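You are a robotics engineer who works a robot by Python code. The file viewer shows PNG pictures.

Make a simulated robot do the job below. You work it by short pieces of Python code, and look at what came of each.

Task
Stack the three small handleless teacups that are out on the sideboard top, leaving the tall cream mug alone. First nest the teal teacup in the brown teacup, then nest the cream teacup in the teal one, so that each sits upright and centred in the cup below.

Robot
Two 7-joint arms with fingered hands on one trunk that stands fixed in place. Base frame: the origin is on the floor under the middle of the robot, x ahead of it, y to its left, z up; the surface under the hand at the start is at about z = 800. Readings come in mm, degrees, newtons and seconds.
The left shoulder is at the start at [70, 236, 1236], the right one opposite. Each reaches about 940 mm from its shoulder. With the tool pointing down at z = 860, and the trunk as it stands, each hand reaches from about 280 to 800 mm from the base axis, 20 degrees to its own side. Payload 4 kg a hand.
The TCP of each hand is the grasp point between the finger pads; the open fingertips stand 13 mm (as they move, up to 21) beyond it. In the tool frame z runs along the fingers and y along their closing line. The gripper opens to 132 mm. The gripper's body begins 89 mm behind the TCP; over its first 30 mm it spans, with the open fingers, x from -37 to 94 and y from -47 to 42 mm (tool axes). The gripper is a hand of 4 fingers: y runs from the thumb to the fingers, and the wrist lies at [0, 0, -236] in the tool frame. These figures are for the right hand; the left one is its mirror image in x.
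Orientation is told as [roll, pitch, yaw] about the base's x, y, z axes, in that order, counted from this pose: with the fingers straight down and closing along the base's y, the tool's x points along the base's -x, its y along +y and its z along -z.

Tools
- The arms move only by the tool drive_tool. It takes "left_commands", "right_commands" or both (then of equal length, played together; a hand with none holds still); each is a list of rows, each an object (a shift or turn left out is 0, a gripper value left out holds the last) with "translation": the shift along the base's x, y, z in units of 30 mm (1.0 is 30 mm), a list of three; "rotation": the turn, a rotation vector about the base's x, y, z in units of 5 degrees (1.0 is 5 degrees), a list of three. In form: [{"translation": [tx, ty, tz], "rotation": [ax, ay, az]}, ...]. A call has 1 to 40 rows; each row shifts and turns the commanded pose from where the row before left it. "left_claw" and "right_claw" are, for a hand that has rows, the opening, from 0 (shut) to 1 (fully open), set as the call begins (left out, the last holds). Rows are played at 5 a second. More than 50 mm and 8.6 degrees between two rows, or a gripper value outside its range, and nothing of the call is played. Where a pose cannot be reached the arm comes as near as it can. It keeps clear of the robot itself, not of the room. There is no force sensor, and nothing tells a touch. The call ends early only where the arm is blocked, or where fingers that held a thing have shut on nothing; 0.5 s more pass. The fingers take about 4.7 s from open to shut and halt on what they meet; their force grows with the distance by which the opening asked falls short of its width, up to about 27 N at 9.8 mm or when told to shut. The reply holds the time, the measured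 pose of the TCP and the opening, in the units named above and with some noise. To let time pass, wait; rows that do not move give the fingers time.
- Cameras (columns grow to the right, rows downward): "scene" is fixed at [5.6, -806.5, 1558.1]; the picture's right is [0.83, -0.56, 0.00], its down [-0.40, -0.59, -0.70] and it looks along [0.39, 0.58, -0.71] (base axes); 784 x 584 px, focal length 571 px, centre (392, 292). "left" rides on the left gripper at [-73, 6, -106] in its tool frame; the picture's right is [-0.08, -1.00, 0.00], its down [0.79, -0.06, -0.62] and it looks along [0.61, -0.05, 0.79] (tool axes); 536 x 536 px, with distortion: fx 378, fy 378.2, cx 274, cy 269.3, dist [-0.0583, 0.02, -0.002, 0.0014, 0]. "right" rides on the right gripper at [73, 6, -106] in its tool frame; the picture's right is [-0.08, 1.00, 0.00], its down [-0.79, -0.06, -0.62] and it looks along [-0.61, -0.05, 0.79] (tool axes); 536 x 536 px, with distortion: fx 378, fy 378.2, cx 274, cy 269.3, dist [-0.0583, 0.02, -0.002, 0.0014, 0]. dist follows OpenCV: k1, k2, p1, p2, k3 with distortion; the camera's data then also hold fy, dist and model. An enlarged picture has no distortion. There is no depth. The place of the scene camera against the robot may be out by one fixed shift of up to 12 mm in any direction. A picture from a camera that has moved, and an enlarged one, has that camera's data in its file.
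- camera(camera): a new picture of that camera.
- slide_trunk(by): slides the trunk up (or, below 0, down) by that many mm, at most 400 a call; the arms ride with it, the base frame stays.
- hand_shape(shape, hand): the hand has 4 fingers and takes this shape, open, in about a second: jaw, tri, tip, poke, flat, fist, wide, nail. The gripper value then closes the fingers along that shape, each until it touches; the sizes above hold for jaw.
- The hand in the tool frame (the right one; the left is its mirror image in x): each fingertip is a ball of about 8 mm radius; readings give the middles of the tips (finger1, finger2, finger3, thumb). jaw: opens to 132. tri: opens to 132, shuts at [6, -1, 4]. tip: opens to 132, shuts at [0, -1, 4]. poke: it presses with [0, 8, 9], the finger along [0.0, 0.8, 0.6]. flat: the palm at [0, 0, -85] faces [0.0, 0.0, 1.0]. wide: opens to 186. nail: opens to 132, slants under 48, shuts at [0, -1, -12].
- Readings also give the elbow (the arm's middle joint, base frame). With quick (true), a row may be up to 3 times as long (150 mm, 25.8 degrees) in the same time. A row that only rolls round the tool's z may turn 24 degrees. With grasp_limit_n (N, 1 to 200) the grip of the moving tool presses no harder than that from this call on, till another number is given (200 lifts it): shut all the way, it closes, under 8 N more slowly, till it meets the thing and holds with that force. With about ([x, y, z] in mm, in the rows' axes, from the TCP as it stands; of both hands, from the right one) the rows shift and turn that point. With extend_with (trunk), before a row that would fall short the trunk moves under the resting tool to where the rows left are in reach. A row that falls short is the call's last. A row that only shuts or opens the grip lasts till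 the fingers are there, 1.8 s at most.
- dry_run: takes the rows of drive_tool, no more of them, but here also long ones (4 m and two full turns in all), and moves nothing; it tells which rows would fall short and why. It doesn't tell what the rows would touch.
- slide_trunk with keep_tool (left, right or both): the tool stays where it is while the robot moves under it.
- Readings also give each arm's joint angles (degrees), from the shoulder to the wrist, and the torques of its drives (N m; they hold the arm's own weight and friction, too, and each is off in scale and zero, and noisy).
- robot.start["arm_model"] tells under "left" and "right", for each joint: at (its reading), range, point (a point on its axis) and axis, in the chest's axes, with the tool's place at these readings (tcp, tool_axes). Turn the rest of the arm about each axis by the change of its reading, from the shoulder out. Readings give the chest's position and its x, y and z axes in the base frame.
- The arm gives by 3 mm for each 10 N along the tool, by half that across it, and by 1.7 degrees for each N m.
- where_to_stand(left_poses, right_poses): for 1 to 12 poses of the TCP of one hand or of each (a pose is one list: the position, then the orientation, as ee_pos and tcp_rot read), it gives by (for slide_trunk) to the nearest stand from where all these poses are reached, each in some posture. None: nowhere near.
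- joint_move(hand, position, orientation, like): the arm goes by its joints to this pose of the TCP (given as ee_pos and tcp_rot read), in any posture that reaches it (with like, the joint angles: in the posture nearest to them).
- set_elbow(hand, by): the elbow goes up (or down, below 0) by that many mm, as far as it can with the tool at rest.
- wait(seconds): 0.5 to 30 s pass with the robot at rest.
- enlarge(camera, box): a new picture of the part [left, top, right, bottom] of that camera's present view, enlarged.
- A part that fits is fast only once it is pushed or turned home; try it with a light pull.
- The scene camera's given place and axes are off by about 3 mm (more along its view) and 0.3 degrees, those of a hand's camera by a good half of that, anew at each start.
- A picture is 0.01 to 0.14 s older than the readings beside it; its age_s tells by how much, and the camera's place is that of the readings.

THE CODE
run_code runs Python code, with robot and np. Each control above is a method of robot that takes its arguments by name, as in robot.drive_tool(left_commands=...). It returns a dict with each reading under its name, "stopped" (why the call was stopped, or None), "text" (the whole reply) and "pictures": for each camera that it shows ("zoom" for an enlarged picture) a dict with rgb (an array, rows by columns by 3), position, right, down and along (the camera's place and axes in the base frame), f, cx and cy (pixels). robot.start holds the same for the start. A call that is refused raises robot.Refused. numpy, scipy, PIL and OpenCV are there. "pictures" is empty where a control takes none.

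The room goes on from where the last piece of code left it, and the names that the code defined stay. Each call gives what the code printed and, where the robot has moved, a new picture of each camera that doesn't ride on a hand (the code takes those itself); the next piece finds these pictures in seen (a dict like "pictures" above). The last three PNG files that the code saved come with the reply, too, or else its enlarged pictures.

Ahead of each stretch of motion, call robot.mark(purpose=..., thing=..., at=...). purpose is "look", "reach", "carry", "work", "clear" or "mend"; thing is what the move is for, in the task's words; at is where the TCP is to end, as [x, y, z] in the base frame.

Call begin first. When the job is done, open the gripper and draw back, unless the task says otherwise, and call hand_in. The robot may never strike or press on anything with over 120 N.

Request:
begin()

```text
The code runs in /workdir/runs/start0.
clock: 0.0
left_ee_pos: [527.1, -36.0, 1149.2]
left_tcp_rot: [0.0, 0.1, 0.0]
left_width: 131.8
left_shape: jaw
left_fingertips: [[-22.5, 74.3, 4.8], [-0.1, 74.5, 4.9], [22.3, 73.5, 4.8], [0.8, -75.5, 3.6]]
left_joint angles: [128.9, -0.7, -108.1, 75.2, -83.7, 42.0, -108.0]
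left_joint torques: [19.3, 5.34, 6.54, -4.44, -0.07, -0.02, 0.12]
left_elbow: [345.9, 201.2, 1448.2]
right_ee_pos: [335.6, -402.9, 1140.0]
right_tcp_rot: [0.1, -0.1, 0.0]
right_width: 131.8
right_shape: jaw
right_fingertips: [[22.8, 73.9, 4.6], [0.5, 74.0, 4.6], [-23.6, 74.1, 5.0], [-0.2, -74.9, 4.6]]
right_joint angles: [13.5, 136.1, 1.1, 130.5, -68.2, 43.7, 44.1]
right_joint torques: [5.22, 10.79, 4.62, -6.11, 0.06, -0.01, 0.06]
right_elbow: [40.7, -476.4, 1486.9]
trunk travel left (down, up): [-716.0, 224.0]
chest position: [2.3, -2.0, 1236.1]
chest axes: [[1.0, 0.0004, -0.0027], [-0.0004, 1.0, 0.0016], [0.0027, -0.0016, 1.0]]
at 0 s; pictures: scene
```

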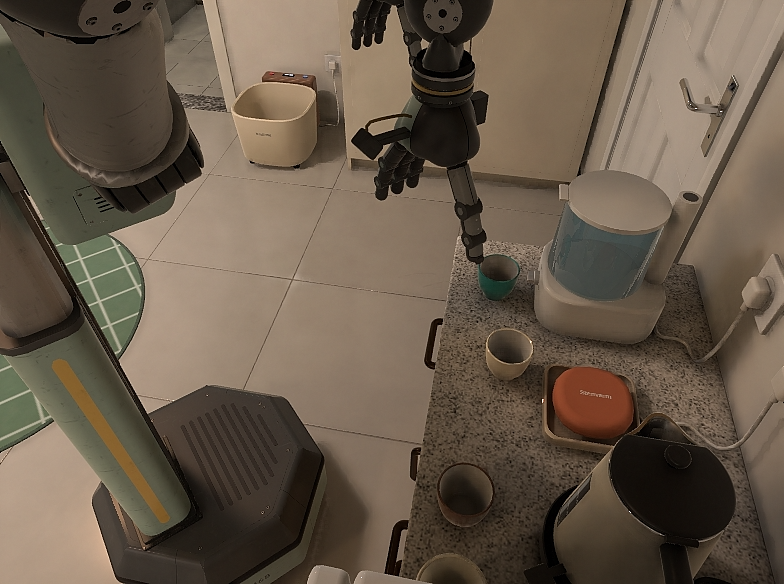

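```python
from PIL import Image
print(robot.start.keys())
print(robot.start['arm_model'])
sc=robot.start['pictures']['scene']
print({k:v for k,v in sc.items() if k!='rgb'})
def save(p,n): Image.fromarray(p['rgb']).save(n)
r=robot.camera(camera='right'); pr=r['pictures']['right']; save(pr,'r.png'); print({k:v for k,v in pr.items() if k!='rgb'})
r=robot.camera(camera='left'); pl=r['pictures']['left']; save(pl,'l.png'); print({k:v for k,v in pl.items() if k!='rgb'})
r=robot.enlarge(camera='scene',box=[330,220,694,584]); pz=r['pictures']['zoom']; save(pz,'z.png'); print({k:v for k,v in pz.items() if k!='rgb'})
```

```text
dict_keys(['stopped', 'text', 'clock', 'left_ee_pos', 'left_tcp_rot', 'left_width', 'left_shape', 'left_fingertips', 'left_joint angles', 'left_joint torques', 'left_elbow', 'right_ee_pos', 'right_tcp_rot', 'right_width', 'right_shape', 'right_fingertips', 'right_joint angles', 'right_joint torques', 'right_elbow', 'trunk travel left (down, up)', 'chest position', 'chest axes', 'pictures', 'arm_model'])
{'left': {'at': [128.88, -0.73, -108.08, 75.21, -83.66, 42.02, -108.0], 'range': [[-66.0, 170.0], [-23.0, 147.0], [-147.0, 147.0], [2.0, 144.0], [-84.0, 84.0], [-115.0, 115.0], [-172.0, 172.0]], 'point': [[66.7, 164.3, 0.2], [66.7, 237.5, 0.1], [147.7, 236.3, 65.7], [342.3, 203.6, 211.1], [470.3, -47.6, 210.3], [520.6, -31.4, 152.1], [520.8, -31.6, 97.1]], 'axis': [[0.0, -1.0, 0.0016], [-0.6298, 0.0013, 0.7767], [-0.7767, 0.0117, -0.6298], [0.6018, 0.3091, -0.7364], [-0.7035, -0.2314, -0.672], [-0.3093, 0.951, -0.0037], [-0.0044, 0.0024, 1.0]], 'slides': [False, False, False, False, False, False, False], 'tcp': [521.6, -32.0, -84.2], 'tool_axes': [[-1.0, -0.0003, -0.0044], [-0.0003, 1.0, -0.0024], [0.0044, -0.0024, -1.0]]}, 'right': {'at': [13.52, 136.06, 1.14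, 130.52, -68.19, 43.74, 44.1], 'range': [[-66.0, 170.0], [-23.0, 147.0], [-147.0, 147.0], [2.0, 144.0], [-84.0, 84.0], [-115.0, 115.0], [-172.0, 172.0]], 'point': [[66.7, -160.2, 0.7], [66.7, -233.5, 0.8], [49.0, -305.7, 73.9], [38.0, -473.6, 252.1], [290.9, -360.6, 199.5], [328.9, -399.7, 143.1], [329.2, -399.8, 88.1]], 'axis': [[0.0, -1.0, 0.0016], [-0.9717, -0.0004, -0.2363], [-0.1702, -0.6927, 0.7008], [-0.1833, 0.721, 0.6682], [0.4997, -0.517, 0.695], [0.7178, 0.6962, 0.0018], [0.0047, -0.0024, -1.0]], 'slides': [False, False, False, False, False, False, False], 'tcp': [330.0, -400.3, -93.2], 'tool_axes': [[-1.0, -0.0004, -0.0047], [-0.0004, 1.0, -0.0024], [0.0047, -0.0024, -1.0]]}}
{'position': array([   5.6, -806.5, 1558.1]), 'right': array([ 0.8286, -0.5598,  0.    ]), 'down': array([-0.3998, -0.5918, -0.6999]), 'along': array([ 0.3918,  0.58  , -0.7142]), 'f': 570.9, 'cx': 392.0, 'cy': 292.0, 'age_s': 0.023}
{'position': array([ 265.5, -398.9, 1244.4]), 'right': array([0.0751, 0.9972, 0.0014]), 'down': array([ 0.7853, -0.0599,  0.6164]), 'along': array([ 0.6147, -0.0452, -0.7875]), 'f': 378.0, 'cx': 274.0, 'cy': 269.3, 'fy': 378.2, 'dist': array([-0.0583,  0.02  , -0.002 ,  0.0014,  0.    ]), 'model': 'radial', 'age_s': 0.026}
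{'position': array([ 599.3,  -29.3, 1255. ]), 'right': array([ 7.830e-02, -9.969e-01,  2.000e-04]), 'down': array([-0.7846, -0.0614,  0.617 ]), 'along': array([-0.6151, -0.0485, -0.7869]), 'f': 378.0, 'cx': 274.0, 'cy': 269.3, 'fy': 378.2, 'dist': array([-0.0583,  0.02  , -0.002 ,  0.0014,  0.    ]), 'model': 'radial', 'age_s': 0.046}
{'position': array([   5.6, -806.5, 1558.1]), 'right': array([ 0.8286, -0.5598,  0.    ]), 'down': array([-0.3998, -0.5918, -0.6999]), 'along': array([ 0.3918,  0.58  , -0.7142]), 'f': 916.0, 'cx': 199.5, 'cy': 115.5, 'age_s': 0.023}
at 0 s; pictures: r.png, l.png, z.png
```

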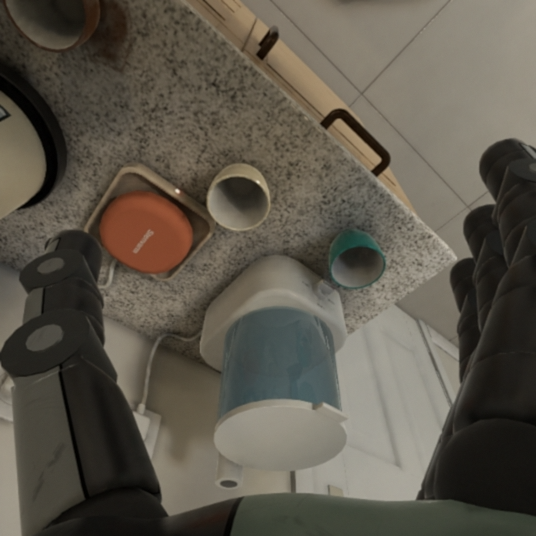

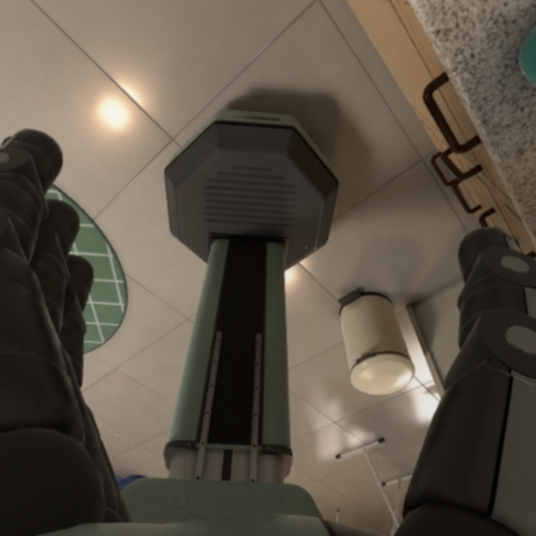

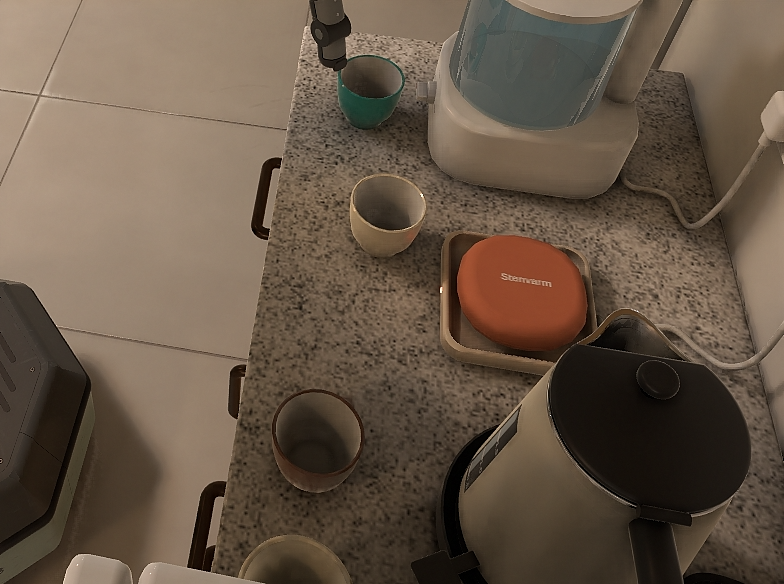

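```python
Z={}
def zoom(cam,c,h,name):
    r=robot.enlarge(camera=cam,box=[c[0]-h,c[1]-h,c[0]+h,c[1]+h]); p=r['pictures']['zoom']; Z[name]=p; save(p,name+'.png'); print(name,p['rgb'].shape,{k:v for k,v in p.items() if k!='rgb'}); return p
zoom('scene',(499,277),48,'s_teal');zoom('scene',(509,353),48,'s_cream');zoom('scene',(465,494),48,'s_brown')
```

```text
s_teal (584, 784, 3) {'position': array([   5.6, -806.5, 1558.1]), 'right': array([ 0.8286, -0.5598,  0.    ]), 'down': array([-0.3998, -0.5918, -0.6999]), 'along': array([ 0.3918,  0.58  , -0.7142]), 'f': 3473.1, 'cx': -258.9, 'cy': 383.2, 'age_s': 0.023}
s_cream (584, 784, 3) {'position': array([   5.6, -806.5, 1558.1]), 'right': array([ 0.8286, -0.5598,  0.    ]), 'down': array([-0.3998, -0.5918, -0.6999]), 'along': array([ 0.3918,  0.58  , -0.7142]), 'f': 3473.1, 'cx': -319.8, 'cy': -79.1, 'age_s': 0.023}
s_brown (584, 784, 3) {'position': array([   5.6, -806.5, 1558.1]), 'right': array([ 0.8286, -0.5598,  0.    ]), 'down': array([-0.3998, -0.5918, -0.6999]), 'along': array([ 0.3918,  0.58  , -0.7142]), 'f': 3473.1, 'cx': -52.1, 'cy': -936.8, 'age_s': 0.023}
at 0 s; pictures: s_teal.png, s_cream.png, s_brown.png
```

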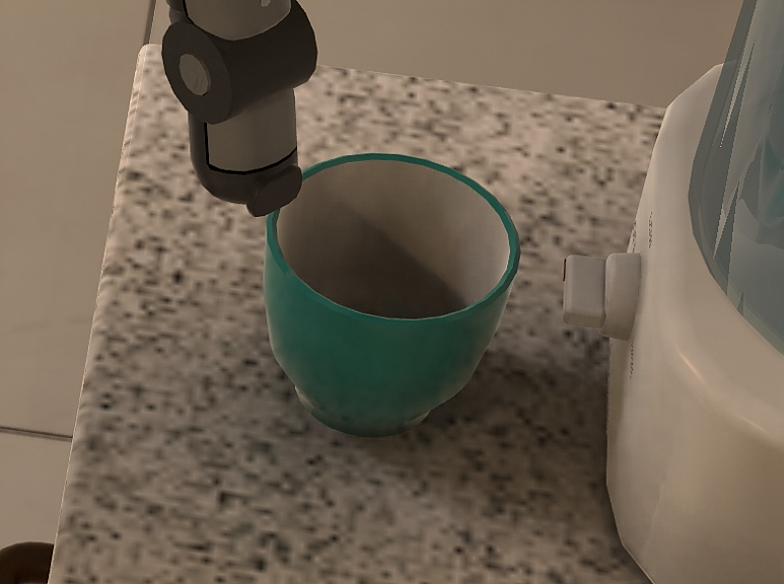

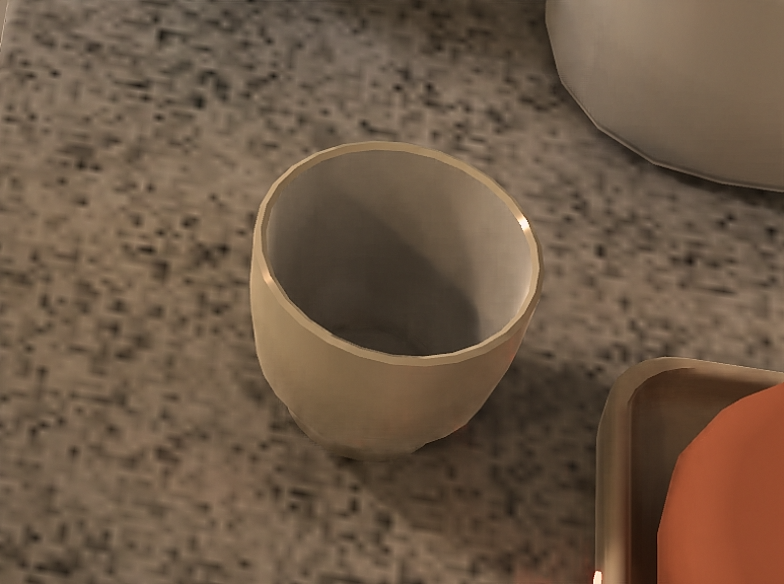

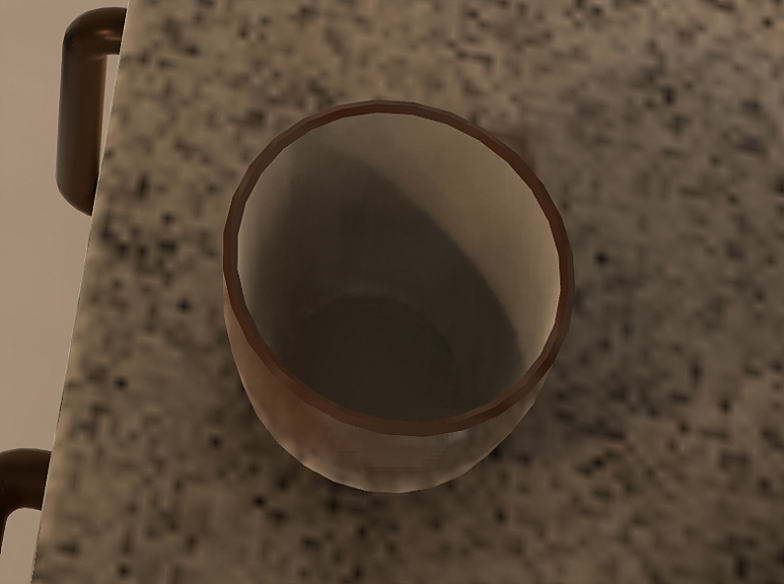

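```python
zoom('right',(357,260),48,'r_teal');zoom('right',(239,197),48,'r_cream');zoom('right',(64,64),64,'r_brown');
```

```text
r_teal (536, 536, 3) {'position': array([ 265.5, -398.9, 1244.4]), 'right': array([0.0751, 0.9972, 0.0014]), 'down': array([ 0.7853, -0.0599,  0.6164]), 'along': array([ 0.6147, -0.0452, -0.7875]), 'f': 2093.8, 'cx': -194.1, 'cy': 319.1, 'age_s': 0.026}
r_cream (536, 536, 3) {'position': array([ 265.5, -398.9, 1244.4]), 'right': array([0.0751, 0.9972, 0.0014]), 'down': array([ 0.7853, -0.0599,  0.6164]), 'along': array([ 0.6147, -0.0452, -0.7875]), 'f': 2093.8, 'cx': 463.8, 'cy': 670.6, 'age_s': 0.026}
r_brown (536, 536, 3) {'position': array([ 265.5, -398.9, 1244.4]), 'right': array([0.0751, 0.9972, 0.0014]), 'down': array([ 0.7853, -0.0599,  0.6164]), 'along': array([ 0.6147, -0.0452, -0.7875]), 'f': 1474.1, 'cx': 1114.7, 'cy': 1091.6, 'age_s': 0.026}
at 0 s; pictures: r_teal.png, r_cream.png, r_brown.png
```

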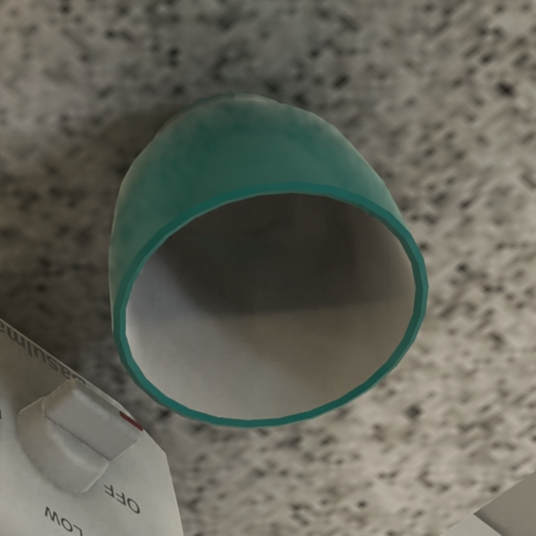

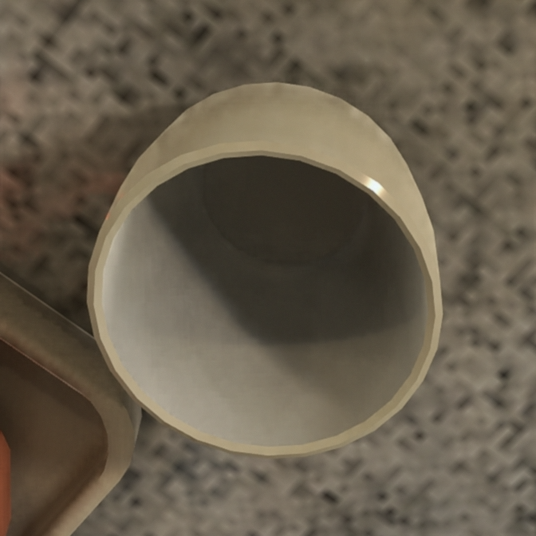

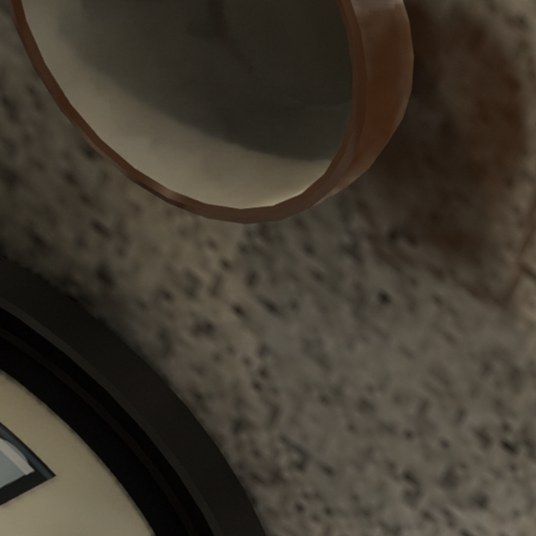

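```python
import cv2
from scipy.optimize import least_squares
def proj(p,X):
    X=np.atleast_2d(X)-p['position']
    x=X@p['right']/(X@p['along']); y=X@p['down']/(X@p['along'])
    if 'dist' in p:
        k1,k2,p1,p2,k3=p['dist']; r2=x*x+y*y; s=1+k1*r2+k2*r2**2+k3*r2**3
        x,y=x*s+2*p1*x*y+p2*(r2+2*x*x), y*s+p1*(r2+2*y*y)+2*p2*x*y
    return np.c_[p['cx']+p['f']*x,p['cy']+p.get('fy',p['f'])*y]
def ray(p,uv):
    uv=np.atleast_2d(np.array(uv,float))
    if 'dist' in p:
        K=np.array([[p['f'],0,p['cx']],[0,p['fy'],p['cy']],[0,0,1]])
        xy=cv2.undistortPoints(uv[:,None,:],K,np.array(p['dist']))[:,0]
    else: xy=(uv-[p['cx'],p['cy']])/p['f']
    d=xy[:,:1]*p['right']+xy[:,1:]*p['down']+p['along']
    return d/np.linalg.norm(d,axis=1,keepdims=True)
def onz(p,uv,z):
    d=ray(p,uv); return p['position']+d*((z-p['position'][2])/d[:,2:])
def tri(obs):
    A=np.zeros((3,3));b=np.zeros(3)
    for p,uv in obs:
        d=ray(p,uv)[0];M=np.eye(3)-np.outer(d,d);A+=M;b+=M@p['position']
    X=np.linalg.solve(A,b)
    return X,[np.linalg.norm(np.cross(X-p['position'],ray(p,uv)[0])) for p,uv in obs]
P={'s_teal':[(266,228),(375,153),(340,157),(420,158),(470,178),(505,210),(520,250),(511,283),(480,310),(440,323),(400,326),(350,318),(300,291),(275,261)],
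's_cream':[(253,238),(262,200),(290,167),(330,148),(375,141),(425,147),(475,168),(520,207),(542,265),(530,316),(490,352),(420,366),(360,358),(300,326),(265,285)],
's_brown':[(223,250),(232,197),(270,143),(325,110),(380,100),(440,108),(500,139),(550,195),(574,270),(562,343),(520,400),(460,431),(410,436),(340,423),(275,378),(235,315)],
'r_teal':[(113,325),(122,280),(160,229),(215,195),(280,182),(340,189),(395,218),(422,260),(428,300),(411,350),(370,391),(310,419),(250,428),(190,419),(140,386)],
'r_cream':[(87,300),(100,245),(140,186),(200,149),(260,142),(325,153),(385,188),(425,245),(442,310),(428,370),(385,421),(335,448),(280,457),(210,447),(145,410),(100,355)],
'r_brown':[(12,10),(30,62),(70,120),(130,177),(190,210),(245,223),(290,216)]}
def fitrim(obs,x0):
    def res(x):
        o=[]
        for p,pts in obs:
            Q=onz(p,pts,x[2]); o+=list(np.hypot(Q[:,0]-x[0],Q[:,1]-x[1])-x[3])
        return o
    s=least_squares(res,x0); return s.x, np.std(s.fun)
C={}
for c in ['teal','cream','brown']:
    x0=list(onz(Z['s_'+c],P['s_'+c],860).mean(0))+[37]
    x,e=fitrim([(Z[k+c],P[k+c]) for k in ['s_','r_']],x0); C[c]=x
    print(c,x.round(1),e)
    for k in ['s_','r_']:
        for z in [850,860,870]:
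            Q=onz(Z[k+c],P[k+c],z); s=least_squares(lambda y:np.hypot(Q[:,0]-y[0],Q[:,1]-y[1])-y[2],[x[0],x[1],x[3]])
            print('   ',k,z,s.x.round(1),np.std(s.fun).round(2))
# table corner
print(tri([(Z['s_teal'],(141,45)),(pr,(456,258))]))
```

```text
teal [ 549.3 -320.8  893.    34.4] 3.1233037290743457
    s_ 850 [ 588.7 -289.7   37.6] 0.19
    s_ 860 [ 580.4 -297.    37.1] 0.18
    s_ 870 [ 572.2 -304.3   36.6] 0.18
    r_ 850 [ 579.3 -311.    37.2] 0.28
    r_ 860 [ 571.3 -313.2   36.3] 0.27
    r_ 870 [ 563.4 -315.5   35.4] 0.27
cream [ 459.2 -451.8  880.7   35.1] 1.6297181600108588
    s_ 850 [ 481.7 -436.2   37.6] 0.18
    s_ 860 [ 475.  -441.5   37.1] 0.17
    s_ 870 [ 468.3 -446.7   36.6] 0.17
    r_ 850 [ 473.5 -455.9   37.1] 0.35
    r_ 860 [ 468.2 -454.4   36.2] 0.34
    r_ 870 [ 462.9 -453.    35.2] 0.33
brown [ 265.  -588.5  870.9   36.2] 0.3748984975504267
    s_ 850 [ 273.2 -581.9   37.5] 0.16
    s_ 860 [ 269.4 -585.1   37. ] 0.16
    s_ 870 [ 265.6 -588.3   36.4] 0.15
    r_ 850 [ 265.2 -599.8   37.3] 0.24
    r_ 860 [ 265.2 -594.7   36.3] 0.23
    r_ 870 [ 265.2 -589.6   35.4] 0.23
(array([ 573.39047648, -184.5457153 ,  855.32775618]), [np.float64(3.542247873168932), np.float64(3.542247873169131)])
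at 0 s; pictures: none, as the robot has not moved
```

```python
r=robot.enlarge(camera='scene',box=[280,420,500,584]); Z['s_low']=r['pictures']['zoom']; save(Z['s_low'],'a.png')
r=robot.enlarge(camera='left',box=[336,0,536,200]); Z['l_teal']=r['pictures']['zoom']; save(Z['l_teal'],'b.png')
r=robot.enlarge(camera='scene',box=[320,60,600,290]); Z['s_hand']=r['pictures']['zoom']; save(Z['s_hand'],'c.png')
```

```text
at 0 s; pictures: a.png, b.png, c.png
```

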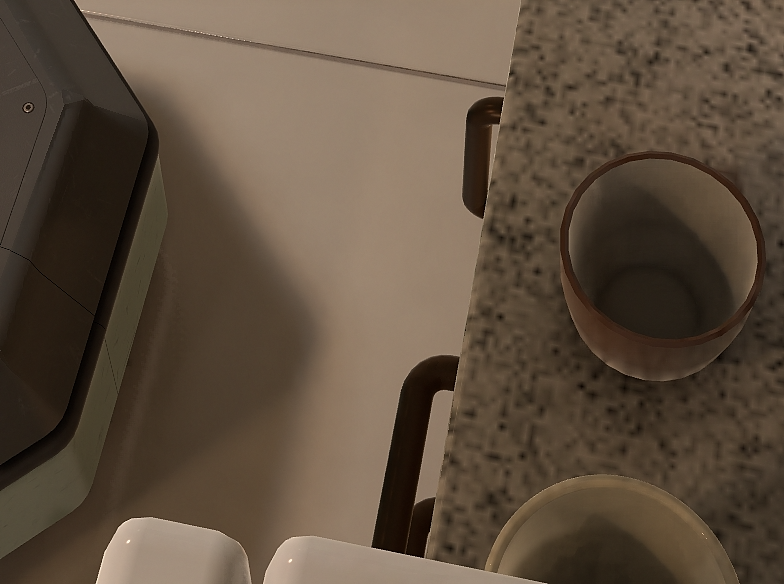

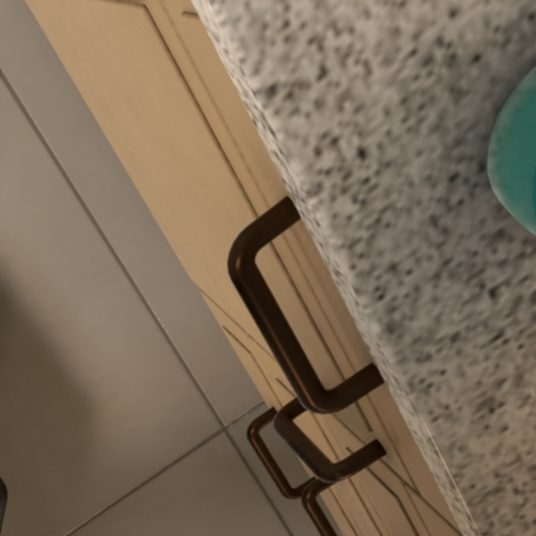

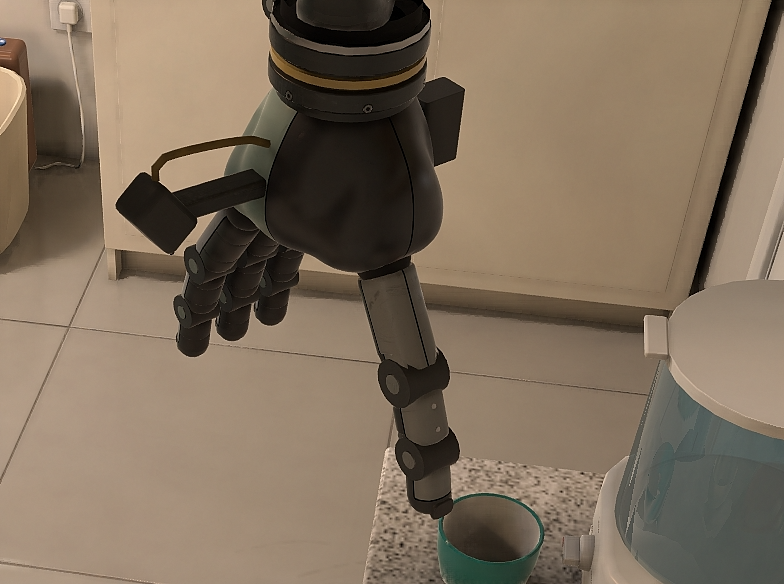

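```python
from scipy.spatial.transform import Rotation as Rot
R0=np.diag([-1.,1,-1])
def Rtool(rpy): return Rot.from_euler('xyz',rpy,degrees=True).as_matrix()@R0
S=robot.start
tips=np.array(S['right_ee_pos'])+np.array(S['right_fingertips'])@Rtool(S['right_tcp_rot']).T
print(tips, proj(Z['s_hand'],tips))
e=onz(pr,[(184,0),(300,112),(410,215),(456,258)],800); print('edge r',e)
es=onz(sc,[(458,238),(430,400),(401,575)],800); print('edge s',es)
el=onz(Z['l_teal'],[(192,0),(300,217),(463,535)],800); print('edge l',el)
u=es[0]-es[-1];u/=np.linalg.norm(u); v=np.array([u[1],-u[0],0]); print(u,v,np.degrees(np.arctan2(u[1],u[0])))
B=np.array([269,-588,0.])
def uv(X): X=np.atleast_2d(X); return np.c_[(X-B)@u,(X-B)@v,X[:,2]].round(0)
print('teal',uv([577,-305,857]),'cream',uv([473,-448,857]))
for z in [880,900,920]:
    Q=onz(Z['s_low'],[(485,568),(510,522),(550,490),(600,474),(650,484),(700,521),(735,580)],z)
    s=least_squares(lambda y:np.hypot(Q[:,0]-y[0],Q[:,1]-y[1])-y[2],[200,-680,40]); print('mug',z,s.x,uv([s.x[0],s.x[1],z]))
for z in [850,900,1000,1100,1200,1300,1400]:
    print('white',uv(onz(Z['s_low'],[(130,518),(290,537),(540,582)],z)).tolist())
print('humid lid tab',tri([(sc,(563,190)),(pr,(325,408))]), uv(tri([(sc,(563,190)),(pr,(325,408))])[0]))
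print('knob',tri([(Z['s_teal'],(566,262)),(Z['r_teal'],(132,420))]),uv(tri([(Z['s_teal'],(566,262)),(Z['r_teal'],(132,420))])[0]))
print('kettle base',uv(onz(pr,[(0,62),(40,90),(66,150)],820)))
print('kettle top',uv(onz(sc,[(610,475),(655,415),(672,488)],1030)))
print('cam',uv(sc['position']),'elbow',uv(S['right_elbow']))
```

```text
[[ 312.80783811 -328.99208405 1135.4892001 ]
 [ 335.10780384 -328.8920842  1135.52829545]
 [ 359.20846496 -328.79138622 1135.17053362]
 [ 335.80825635 -477.79185741 1135.26963818]] [[192.85085578 361.80419247]
 [230.90077115 346.18556753]
 [270.96555584 330.41101193]
 [428.1124299  517.76851514]]
edge r [[ 273.96460998 -487.23042659  800.        ]
 [ 389.14590019 -378.16720073  800.        ]
 [ 533.69329726 -234.27985483  800.        ]
 [ 612.06373845 -155.02756685  800.        ]]
edge s [[ 620.28039114 -138.17671651  800.        ]
 [ 338.10304455 -420.74901033  800.        ]
 [ 153.25426397 -608.0247399   800.        ]]
edge l [[ 595.63217362 -162.90839762  800.        ]
 [ 526.42604333 -231.02251786  800.        ]
 [ 386.91937544 -370.97218368  800.        ]]
[0.70497375 0.70923339 0.        ] [ 0.70923339 -0.70497375  0.        ] 45.17257627893128
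teal [[418.  19. 857.]] cream [[243.  46. 857.]]
mug 880 [ 174.10877666 -674.01877657   40.13864095] [[-128.   -7.  880.]]
mug 900 [ 169.13874894 -677.92620131   38.9547852 ] [[-134.   -7.  900.]]
mug 920 [ 164.1687212  -681.83362593   37.77092939] [[-140.   -8.  920.]]
white [[-120.0, -166.0, 850.0], [-116.0, -112.0, 850.0], [-114.0, -29.0, 850.0]]
white [[-136.0, -156.0, 900.0], [-132.0, -107.0, 900.0], [-130.0, -30.0, 900.0]]
white [[-167.0, -138.0, 1000.0], [-164.0, -95.0, 1000.0], [-162.0, -30.0, 1000.0]]
white [[-198.0, -119.0, 1100.0], [-195.0, -84.0, 1100.0], [-194.0, -31.0, 1100.0]]
white [[-229.0, -100.0, 1200.0], [-227.0, -73.0, 1200.0], [-226.0, -31.0, 1200.0]]
white [[-260.0, -81.0, 1300.0], [-259.0, -62.0, 1300.0], [-258.0, -31.0, 1300.0]]
white [[-291.0, -62.0, 1400.0], [-291.0, -51.0, 1400.0], [-290.0, -32.0, 1400.0]]
humid lid tab (array([ 602.16383891, -371.26181647, 1050.96918124]), [np.float64(10.63388340533857), np.float64(10.633883405338505)]) [[ 389.   83. 1051.]]
knob (array([ 594.86786043, -346.30127771,  876.13377147]), [np.float64(4.867925873181915), np.float64(4.867925873182154)]) [[401.  61. 876.]]
kettle base [[-40.  95. 820.]
 [  2.  95. 820.]
 [ 50. 140. 820.]]
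kettle top [[ -40.  129. 1030.]
 [  39.  181. 1030.]
 [ -43.  187. 1030.]]
cam [[-341.  -33. 1558.]] elbow [[ -82. -241. 1487.]]
at 0 s; pictures: none, as the robot has not moved
```

```python
import matplotlib; 
```

```text
Traceback (most recent call last):
  File "code7", line 2, in <module>
    import matplotlib;
    ^^^^^^^^^^^^^^^^^
ModuleNotFoundError: No module named 'matplotlib'
at 0 s; pictures: none, as the robot has not moved
```

```python
def circ(p,pts,z):
    Q=onz(p,pts,z); s=least_squares(lambda y:np.hypot(Q[:,0]-y[0],Q[:,1]-y[1])-y[2],[Q[:,0].mean(),Q[:,1].mean(),37]); return s.x
SIL={'s_teal':([(265,260),(265,300),(270,340),(281,366),(295,387),(300,402),(315,418),(340,432),(370,437),(400,433),(422,422),(432,408),(455,398),(472,378),(490,345),(505,308),(515,278)],864),
's_cream':([(251,280),(253,330),(260,365),(273,391),(286,405),(300,432),(330,453),(370,461),(410,454),(425,444),(465,426),(490,395),(515,355),(532,315)],864),
'r_teal':([(109,290),(110,240),(120,185),(135,158),(155,138),(170,118),(200,100),(235,93),(270,98),(285,104),(315,113),(340,133),(385,185),(410,230)],854.4)}
ds=np.arange(0,75,4)
print(ds)
for k,(pts,z) in SIL.items():
    c=circ(Z[k],P[k],z)
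    print(k,c.round(1),[round(float(np.hypot(*(onz(Z[k],pts,z-d)[:,:2]-c[:2]).T).min()),1) for d in ds])
print('inner', circ(Z['r_cream'],[(102,300),(125,222),(200,163),(260,155),(325,167),(400,225),(426,310),(400,388),(335,434),(280,445),(210,435),(145,395)],854.4))
scc=dict(sc); scc['position']=sc['position']-np.array([1.4,12,9.6])
lid_s=[(568,195),(580,177),(612,170),(650,181),(670,203),(665,224),(630,234),(590,224)]
lid_r=[(214,436),(230,410),(275,400),(310,404),(347,436),(330,460),(280,471),(235,461)]
x,e=fitrim([(scc,lid_s),(pr,lid_r)],[650,-420,1030,70]); print('lid',x,e,uv(x[:3]))
t=tri([(scc,(561,186)),(pr,(340,413))]);print(t,uv(t[0]))
t=tri([(scc,(560,198)),(pr,(322,403))]);print(t,uv(t[0]))
print('teal',uv([575.8,-311.9,854]))
zh=dict(Z['s_hand']); zh['position']=sc['position']+10.6*sc['down']
for yy in [-388,-403,-418]:
    d=ray(zh,[(464,88),(457,157),(447,77)]); print(yy,(zh['position']+d*((yy-zh['position'][1])/d[:,1:2])-S['right_ee_pos']).round(0).tolist())
```

```text
[ 0  4  8 12 16 20 24 28 32 36 40 44 48 52 56 60 64 68 72]
s_teal [ 577.1 -299.9   36.9] [37.3, 36.8, 36.4, 35.7, 35.4, 35.7, 34.8, 34.0, 33.7, 33.0, 31.7, 30.0, 27.4, 25.0, 23.0, 21.7, 19.5, 15.7, 11.9]
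s_cream [ 472.3 -443.6   36.9] [37.2, 36.7, 36.4, 36.0, 35.4, 35.0, 34.9, 34.3, 33.3, 32.5, 31.7, 29.7, 27.5, 25.4, 23.5, 21.8, 19.6, 16.7, 13.9]
r_teal [ 575.8 -312.    36.8] [37.2, 36.7, 36.4, 36.4, 36.0, 35.6, 35.0, 34.5, 33.9, 33.0, 31.7, 30.6, 28.3, 26.1, 24.1, 22.2, 20.4, 17.7, 15.1]
inner [ 470.92506858 -455.36650331   33.80472217]
lid [ 688.2142055  -423.71575634 1024.77643251   79.59299903] 2.66736718242385 [[ 412.  182. 1025.]]
(array([ 631.81760712, -355.94355947, 1030.19166119]), [np.float64(2.3202345687405397), np.float64(2.3202345687406516)]) [[ 420.   94. 1030.]]
(array([ 610.34828481, -375.36382516, 1029.4864841 ]), [np.float64(1.156026461184737), np.float64(1.1560264611847257)]) [[ 391.   92. 1029.]]
teal [[412.  23. 854.]]
-388 [[78.0, 15.0, 120.0], [79.0, 15.0, 88.0], [68.0, 15.0, 128.0]]
-403 [[64.0, -0.0, 130.0], [65.0, -0.0, 99.0], [53.0, -0.0, 138.0]]
-418 [[49.0, -15.0, 141.0], [50.0, -15.0, 110.0], [39.0, -15.0, 148.0]]
at 0 s; pictures: none, as the robot has not moved
```

```python
from scipy.interpolate import splprep, splev
st=dict(robot.start)
def show(r):
    global st; st=r
    print('t',r['clock'],'stopped',r['stopped'],'pos',r['right_ee_pos'],'rot',r['right_tcp_rot'],'w',r['right_width'])
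    print(' tips',r['right_fingertips'],'\n q',r['right_joint angles'],'elbow',r['right_elbow'],'\n tau',r['right_joint torques'])
def rounded(pts,rad):
    pts=[np.array(p,float) for p in pts]; out=[pts[0]]
    for a,b,c in zip(pts,pts[1:],pts[2:]):
        la,lc=np.linalg.norm(a-b),np.linalg.norm(c-b)
        p=b+(a-b)/la*min(rad,la/2); q=b+(c-b)/lc*min(rad,lc/2)
        out+=[(1-t)**2*p+2*t*(1-t)*b+t*t*q for t in np.linspace(0,1,15)]
    out.append(pts[-1]); return np.array(out)
def rows(wps,rpy,n,rad=30,p0=None,rpy0=None):
    p0=np.array(st['right_ee_pos'] if p0 is None else p0,float); rpy0=st['right_tcp_rot'] if rpy0 is None else rpy0
    Q=rounded([p0]+list(wps),rad); s=np.r_[0,np.cumsum(np.linalg.norm(np.diff(Q,axis=0),axis=1))]
    t=np.linspace(0,1,n+1); e=(1-np.cos(np.pi*t))/2
    X=np.c_[[np.interp(e*s[-1],s,Q[:,i]) for i in range(3)]].T
    rv=np.zeros(3) if rpy is None else (Rot.from_euler('xyz',rpy,degrees=True)*Rot.from_euler('xyz',rpy0,degrees=True).inv()).as_rotvec(degrees=True)
    return [{'translation':((X[i+1]-X[i])/30).tolist(),'rotation':(rv*(e[i+1]-e[i])/5).tolist()} for i in range(n)]
R1=rows([[555,-300,1020],[570,-306,930]],[0,0,-45],14,rad=60)
print(max(np.linalg.norm(x['translation'])*30 for x in R1))
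def L(d): return {'translation':(np.array(d)/30).tolist()}
d=robot.dry_run(right_commands=R1+[L([6,-6,-73]),L([-10,10,100]),L([-300,-294,0]),L([0,0,-70]),L([0,0,70]),L([205,140,0]),L([0,0,-100])])
print(d['text'])
```

```text
39.334521383000066
every row is in reach
right fingertips at the last pose, as now bent (base frame): [[506.0, -387.0, 852.0], [523.0, -404.0, 852.0], [539.0, -420.0, 852.0], [417.0, -509.0, 853.0]]
at 0 s; pictures: scene
```

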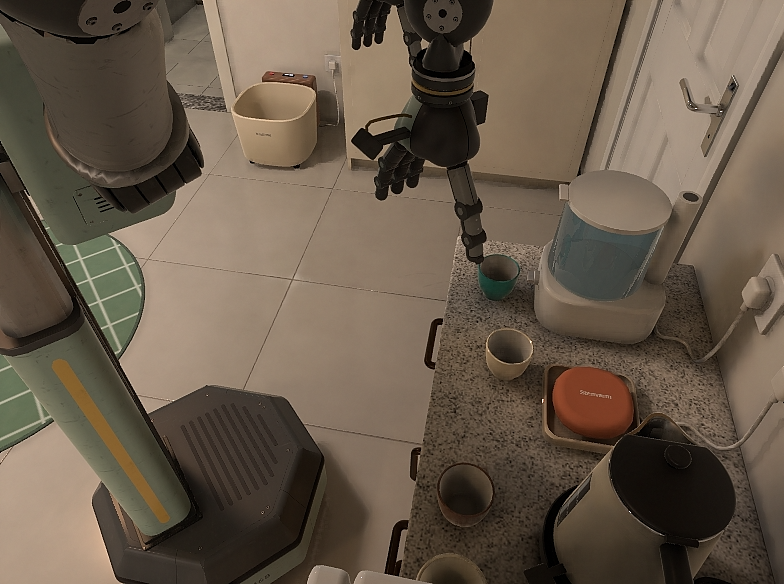

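```python
robot.mark(purpose='reach',thing='teal teacup',at=[576,-312,857])
r=robot.drive_tool(right_commands=R1,right_claw=0.76); show(r)
r=robot.camera(camera='right'); p2=r['pictures']['right']; save(p2,'r.png'); print({k:v for k,v in p2.items() if k!='rgb'})
c=proj(p2,[576,-312,854])[0]; print(c)
zoom('right',(int(c[0]),int(c[1])),110,'r2_teal');
```

```text
t 3.9 stopped None pos [568.9, -307.5, 931.1] rot [-0.3, 0.3, -44.7] w 99.5
 tips [[23.1, 57.6, 4.4], [-0.6, 58.5, 5.2], [-22.9, 57.4, 4.8], [0.1, -59.9, 2.8]] 
 q [-58.2, 143.8, 39.0, 94.4, -57.6, 22.9, 98.1] elbow [330.2, -425.5, 1367.4] 
 tau [19.02, 3.32, 6.04, -3.53, 0.0, 0.05, 0.09]
{'position': array([ 522.6, -252.7, 1035.9]), 'right': array([ 0.7575,  0.6528, -0.0052]), 'down': array([ 0.5184, -0.5967,  0.6124]), 'along': array([ 0.3967, -0.4666, -0.7905]), 'f': 378.0, 'cx': 274.0, 'cy': 269.3, 'fy': 378.2, 'dist': array([-0.0583,  0.02  , -0.002 ,  0.0014,  0.    ]), 'model': 'radial', 'age_s': 0.031}
[279.28898801 174.61630782]
r2_teal (536, 536, 3) {'position': array([ 522.6, -252.7, 1035.9]), 'right': array([ 0.7575,  0.6528, -0.0052]), 'down': array([ 0.5184, -0.5967,  0.6124]), 'along': array([ 0.3967, -0.4666, -0.7905]), 'f': 904.7, 'cx': 256.3, 'cy': 499.9, 'age_s': 0.031}
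at 4 s; pictures: scene, r.png, r2_teal.png
```

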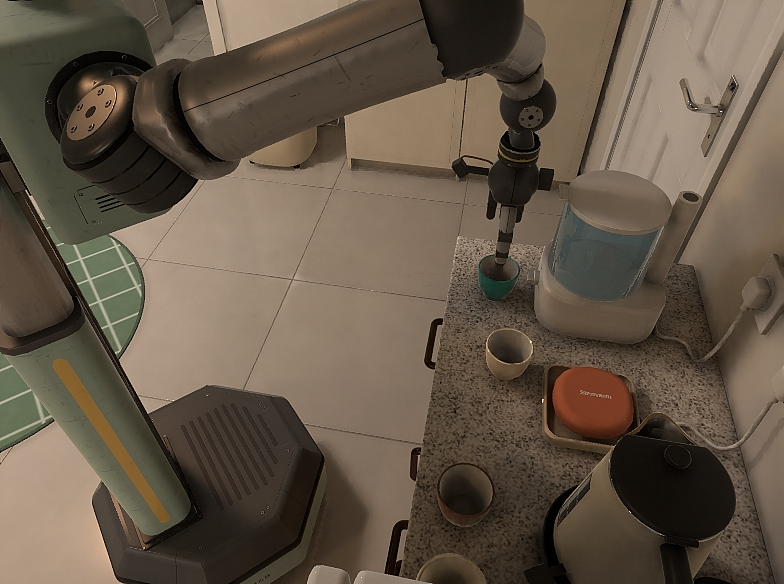

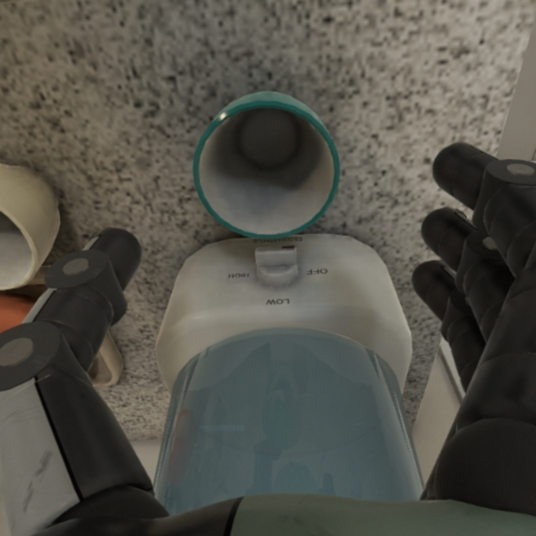

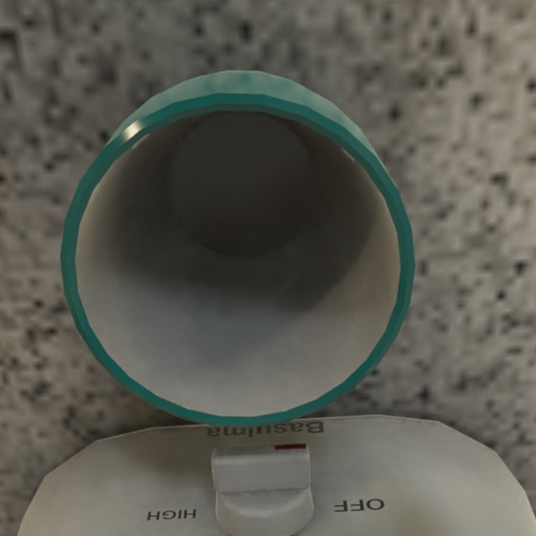

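```python
P['r2_teal']=[(61,258),(66,218),(82,178),(107,146),(140,119),(180,101),(222,93),(262,94),(305,106),(345,128),(378,160),(402,200),(414,250),(410,300),(392,345),(360,384),(320,410),(280,422),(240,426),(200,423),(160,409),(120,384),(88,347),(67,300)]
x,e=fitrim([(Z[k],P[k]) for k in ['r_teal','r2_teal']],[575,-312,855,37]); print(x,e)
for z in [850,855,860,865,870]:
    print(z,circ(Z['r_teal'],P['r_teal'],z).round(1),circ(Z['r2_teal'],P['r2_teal'],z).round(1))
# table height by matching speckle between two hand views
def ortho(p,z,c,half=60,res=0.5):
    g=np.arange(-half,half,res); XX,YY=np.meshgrid(g+c[0],g+c[1])
    q=proj(p,np.c_[XX.ravel(),YY.ravel(),np.full(XX.size,z)]).astype(np.float32)
    im=cv2.remap(cv2.cvtColor(p['rgb'],cv2.COLOR_RGB2GRAY).astype(np.float32),q[:,0].reshape(XX.shape),q[:,1].reshape(XX.shape),cv2.INTER_LINEAR)
    return cv2.GaussianBlur(im,(0,0),2)-cv2.GaussianBlur(im,(0,0),12)
for z in [785,790,795,800,805,810]:
    o=[]
    for c in [(505,-325),(590,-230)]:
        a=ortho(pr,z,c,40);b=ortho(p2,z,c,22)
        m=cv2.matchTemplate(a,b,cv2.TM_CCOEFF_NORMED); _,mx,_,loc=cv2.minMaxLoc(m); o.append((round(mx,2),(np.array(loc)*0.5-18).tolist()))
    print(z,o)
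print('knob',uv(tri([(Z['r2_teal'],(291,447)),(Z['r_teal'],(132,420))])[0]),uv(x[:3]))
r=robot.enlarge(camera='scene',box=[430,130,650,310]); save(r['pictures']['zoom'],'a.png')
```

```text
[ 569.48860401 -314.18474122  862.70303801   35.88608846] 0.34264795332632625
850 [ 579.3 -311.    37.2] [ 573.1 -318.9   38.4]
855 [ 575.3 -312.1   36.8] [ 571.8 -317.1   37.4]
860 [ 571.3 -313.2   36.3] [ 570.4 -315.3   36.4]
865 [ 567.4 -314.4   35.8] [ 569.  -313.6   35.3]
870 [ 563.4 -315.5   35.4] [ 567.7 -311.8   34.3]
785 [(0.93, [9.0, 7.5]), (0.61, [6.0, 5.5])]
790 [(0.94, [6.0, 5.0]), (0.61, [3.5, 4.0])]
795 [(0.95, [3.0, 2.5]), (0.62, [1.5, 2.5])]
800 [(0.96, [-0.5, 0.5]), (0.63, [-1.0, 1.0])]
805 [(0.96, [-3.5, -2.0]), (0.62, [-3.0, -0.5])]
810 [(0.96, [-6.5, -4.5]), (0.6, [-5.0, -1.5])]
knob [[414.  70. 851.]] [[406.  20. 863.]]
at 4 s; pictures: a.png
```

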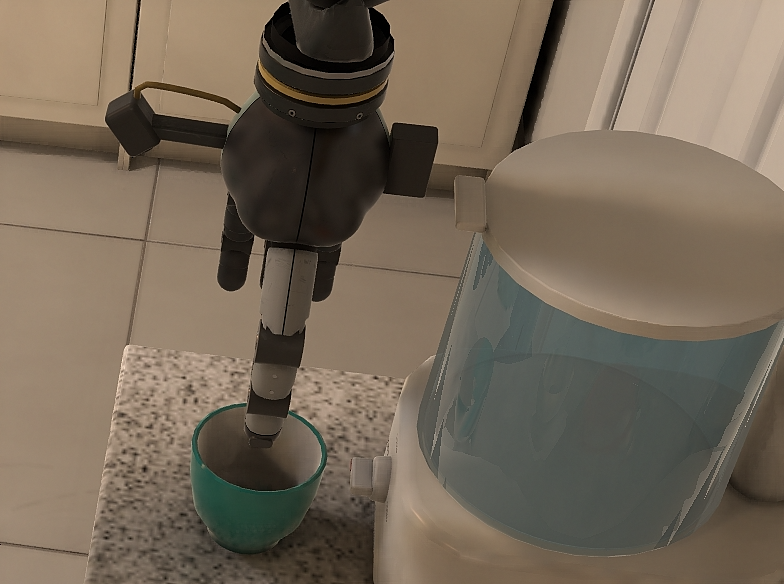

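```python
RG=(Rot.from_rotvec(-u*5,degrees=True)*Rot.from_euler('z',-45,degrees=True)).as_euler('xyz',degrees=True); print(RG)
teal=np.array([569.5,-314.2,863.])
G=teal+[0,0,-10]-Rtool(RG)@np.array([0,-1,4.]); print(G)
robot.mark(purpose='reach',thing='teal teacup',at=G.tolist())
r=robot.drive_tool(right_commands=rows([G],RG,7)); show(r)
r=robot.camera(camera='right'); p3=r['pictures']['right']; save(p3,'r.png')
r=robot.enlarge(camera='scene',box=[430,140,650,320]); save(r['pictures']['zoom'],'a.png')
```

```text
[ 1.50984448e-02 -4.99997726e+00 -4.50006592e+01]
[ 569.9598436  -313.24711509  856.98504131]
t 5.8 stopped None pos [570.0, -311.5, 857.7] rot [0.2, -5.0, -45.3] w 99.5
 tips [[23.1, 57.6, 4.4], [-0.6, 58.5, 5.2], [-22.9, 57.4, 4.8], [0.1, -59.9, 2.8]] 
 q [-65.9, 144.7, 37.3, 95.7, -51.2, 10.7, 101.9] elbow [351.2, -422.2, 1332.2] 
 tau [19.59, 2.01, 5.8, -2.96, 0.0, -0.23, 0.1]
at 6 s; pictures: scene, r.png, a.png
```

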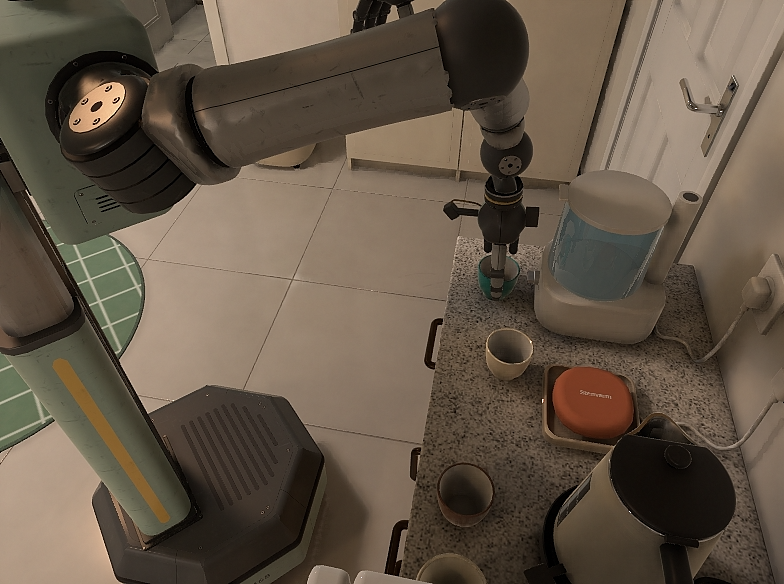

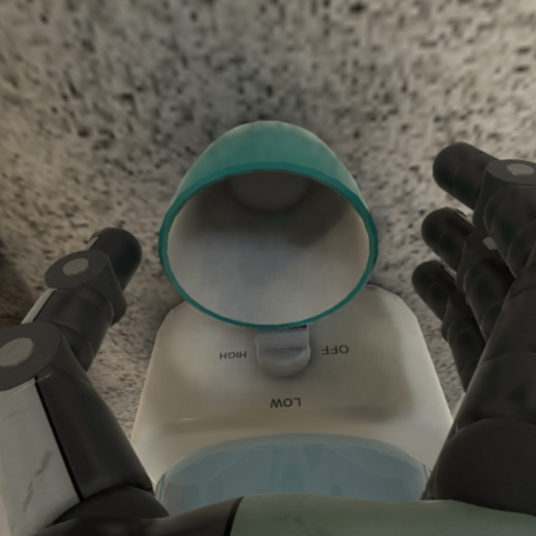

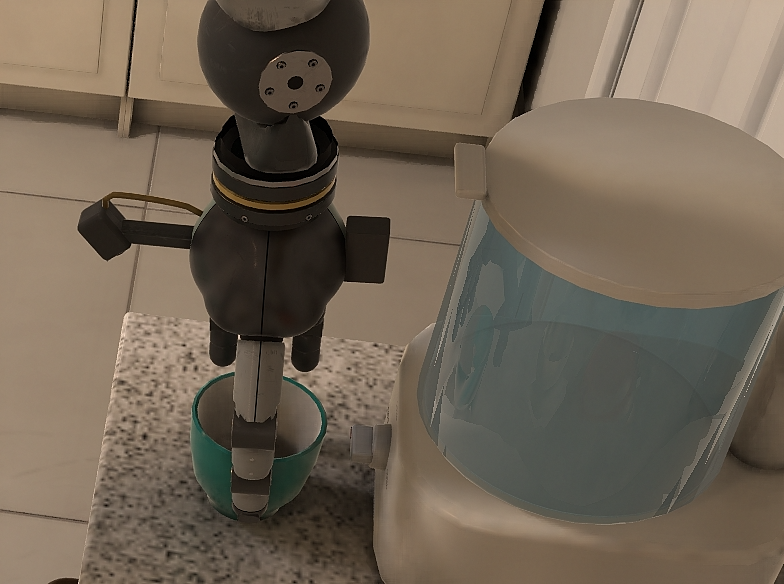

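```python
pts=[(158,245),(165,212),(190,185),(225,167),(265,161),(310,167),(345,185),(370,214),(378,248),(368,280),(340,308),(305,324),(270,329),(230,325),(195,307),(168,279)]
for z in [860,863,866]: print(z,circ(p3,pts,z))
c=circ(p3,pts,863)
def totool(X): return Rtool(st['right_tcp_rot']).T@(np.array(X)-st['right_ee_pos'])
print(totool([c[0],c[1],863]))
T=np.array(st['right_ee_pos'])+np.array(st['right_fingertips'])@Rtool(st['right_tcp_rot']).T; print(T, proj(p3,T))
for k in ['cream','brown','teal']: print(k,circ(Z['r_'+k],P['r_'+k],863))
```

```text
860 [ 570.76224456 -314.9075169    36.77340772]
863 [ 569.03969483 -312.84005313   35.61458185]
866 [ 567.31714511 -310.77258936   34.45575598]
[-0.73790673 -1.60681501 -5.26132755]
[[ 595.02354364 -254.87704545  851.5037688 ]
 [ 612.32111356 -271.07323872  852.77553863]
 [ 627.13997307 -287.6139193   855.11376204]
 [ 527.54471721 -353.74181453  854.6936619 ]] [[454.80311506 167.89726   ]
 [442.01092536 231.77173604]
 [427.97882699 282.06819832]
 [104.40875986 256.00158318]]
cream [ 466.6329279  -454.01313982   35.88147798]
brown [ 265.17993548 -593.2156785    36.04875428]
teal [ 568.95107817 -313.9134383    36.012507  ]
at 6 s; pictures: none, as the robot has not moved
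```

```python
robot.mark(purpose='reach',thing='teal teacup',at=G.tolist())
r=robot.drive_tool(right_commands=[{}],right_claw=0.0,grasp_limit_n=12); show(r)
r=robot.camera(camera='right'); p4=r['pictures']['right']; save(p4,'r.png'); show(r)
```

```text
t 8.9 stopped None pos [570.0, -311.6, 857.6] rot [0.2, -5.0, -45.3] w 58.3
 tips [[23.2, 28.9, 5.0], [0.3, 37.0, 4.6], [-23.5, 29.1, 4.6], [0.0, -43.9, 3.1]] 
 q [-65.9, 144.6, 37.4, 95.7, -51.2, 10.7, 101.9] elbow [351.2, -422.2, 1332.2] 
 tau [19.18, 2.72, 5.83, -2.97, 0.05, -0.17, 0.11]
Traceback (most recent call last):
  File "code14", line 4, in <module>
    r=robot.camera(camera='right'); p4=r['pictures']['right']; save(p4,'r.png'); show(r)
                                                                                 ~~~~^^^
  File "code9", line 6, in show
    print('t',r['clock'],'stopped',r['stopped'],'pos',r['right_ee_pos'],'rot',r['right_tcp_rot'],'w',r['right_width'])
              ~^^^^^^^^^
KeyError: 'clock'
at 9 s; pictures: scene, r.png
```

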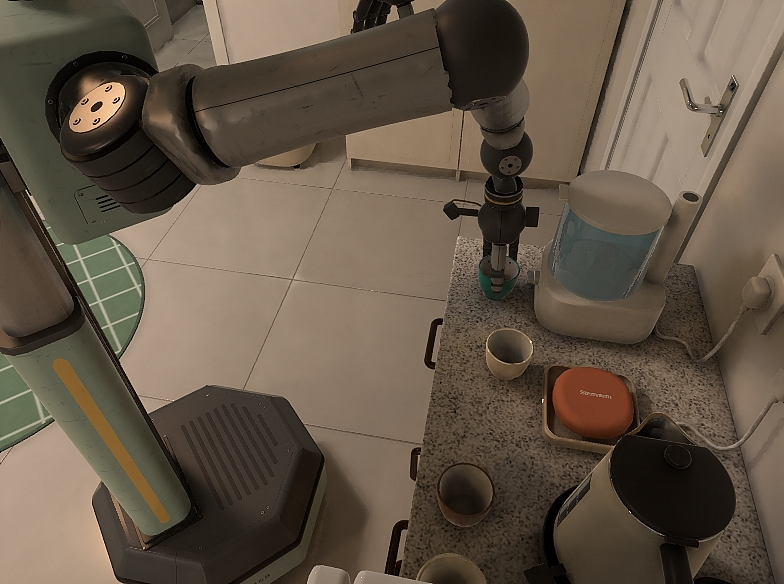

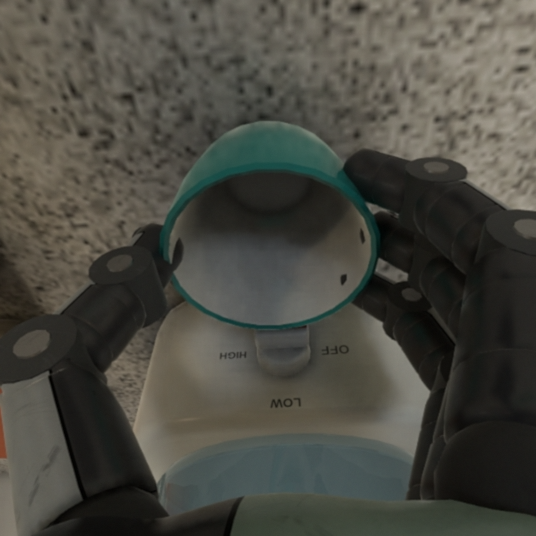

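```python
st={'right_ee_pos':[570.0,-311.6,857.6],'right_tcp_rot':[0.2,-5.0,-45.3]}
tgt=[267.0,-592.3,945]
R2=rows([[564,-306,962],[267.0,-592.3,966],tgt],None,22,rad=55)
print(max(np.linalg.norm(x['translation'])*30 for x in R2))
d=robot.dry_run(right_commands=R2); print(d['text'])
if 'every row is in reach' in d['text']:
    robot.mark(purpose='carry',thing='teal teacup',at=[267,-592,888])
    r=robot.drive_tool(right_commands=R2); show(r)
    r=robot.camera(camera='right'); p5=r['pictures']['right']; save(p5,'r.png')
    zoom('right',(268,200),140,'r5')
    zoom('scene',(465,470),100,'s5');
```

```text
36.36117252333151
every row is in reach
right fingertips at the last pose, as now bent (base frame): [[272.0, -556.0, 936.0], [294.0, -567.0, 939.0], [305.0, -588.0, 941.0], [236.0, -624.0, 940.0]]
t 13.6 stopped None pos [268.1, -592.6, 942.8] rot [0.3, -5.0, -45.3] w 56.2
 tips [[22.5, 27.8, 5.2], [0.3, 34.8, 4.4], [-22.7, 27.6, 4.6], [0.2, -43.2, 4.2]] 
 q [27.3, 125.5, -55.7, 121.8, -51.5, 10.9, 57.9] elbow [1.3, -534.1, 1404.2] 
 tau [2.47, 16.72, 5.81, -2.66, 0.19, -0.19, 0.08]
r5 (536, 536, 3) {'position': array([ 214.6, -530.9, 1042.5]), 'right': array([0.763 , 0.6463, 0.012 ]), 'down': array([ 0.4662, -0.5629,  0.6825]), 'along': array([ 0.4478, -0.5152, -0.7308]), 'f': 708.8, 'cx': 280.3, 'cy': 400.9, 'age_s': 0.028}
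s5 (584, 784, 3) {'position': array([   5.6, -806.5, 1558.1]), 'right': array([ 0.8286, -0.5598,  0.    ]), 'down': array([-0.3998, -0.5918, -0.6999]), 'along': array([ 0.3918,  0.58  , -0.7142]), 'f': 1667.1, 'cx': 178.8, 'cy': -227.8, 'age_s': 0.024}
at 14 s; pictures: scene, r.png, r5.png, s5.png
```

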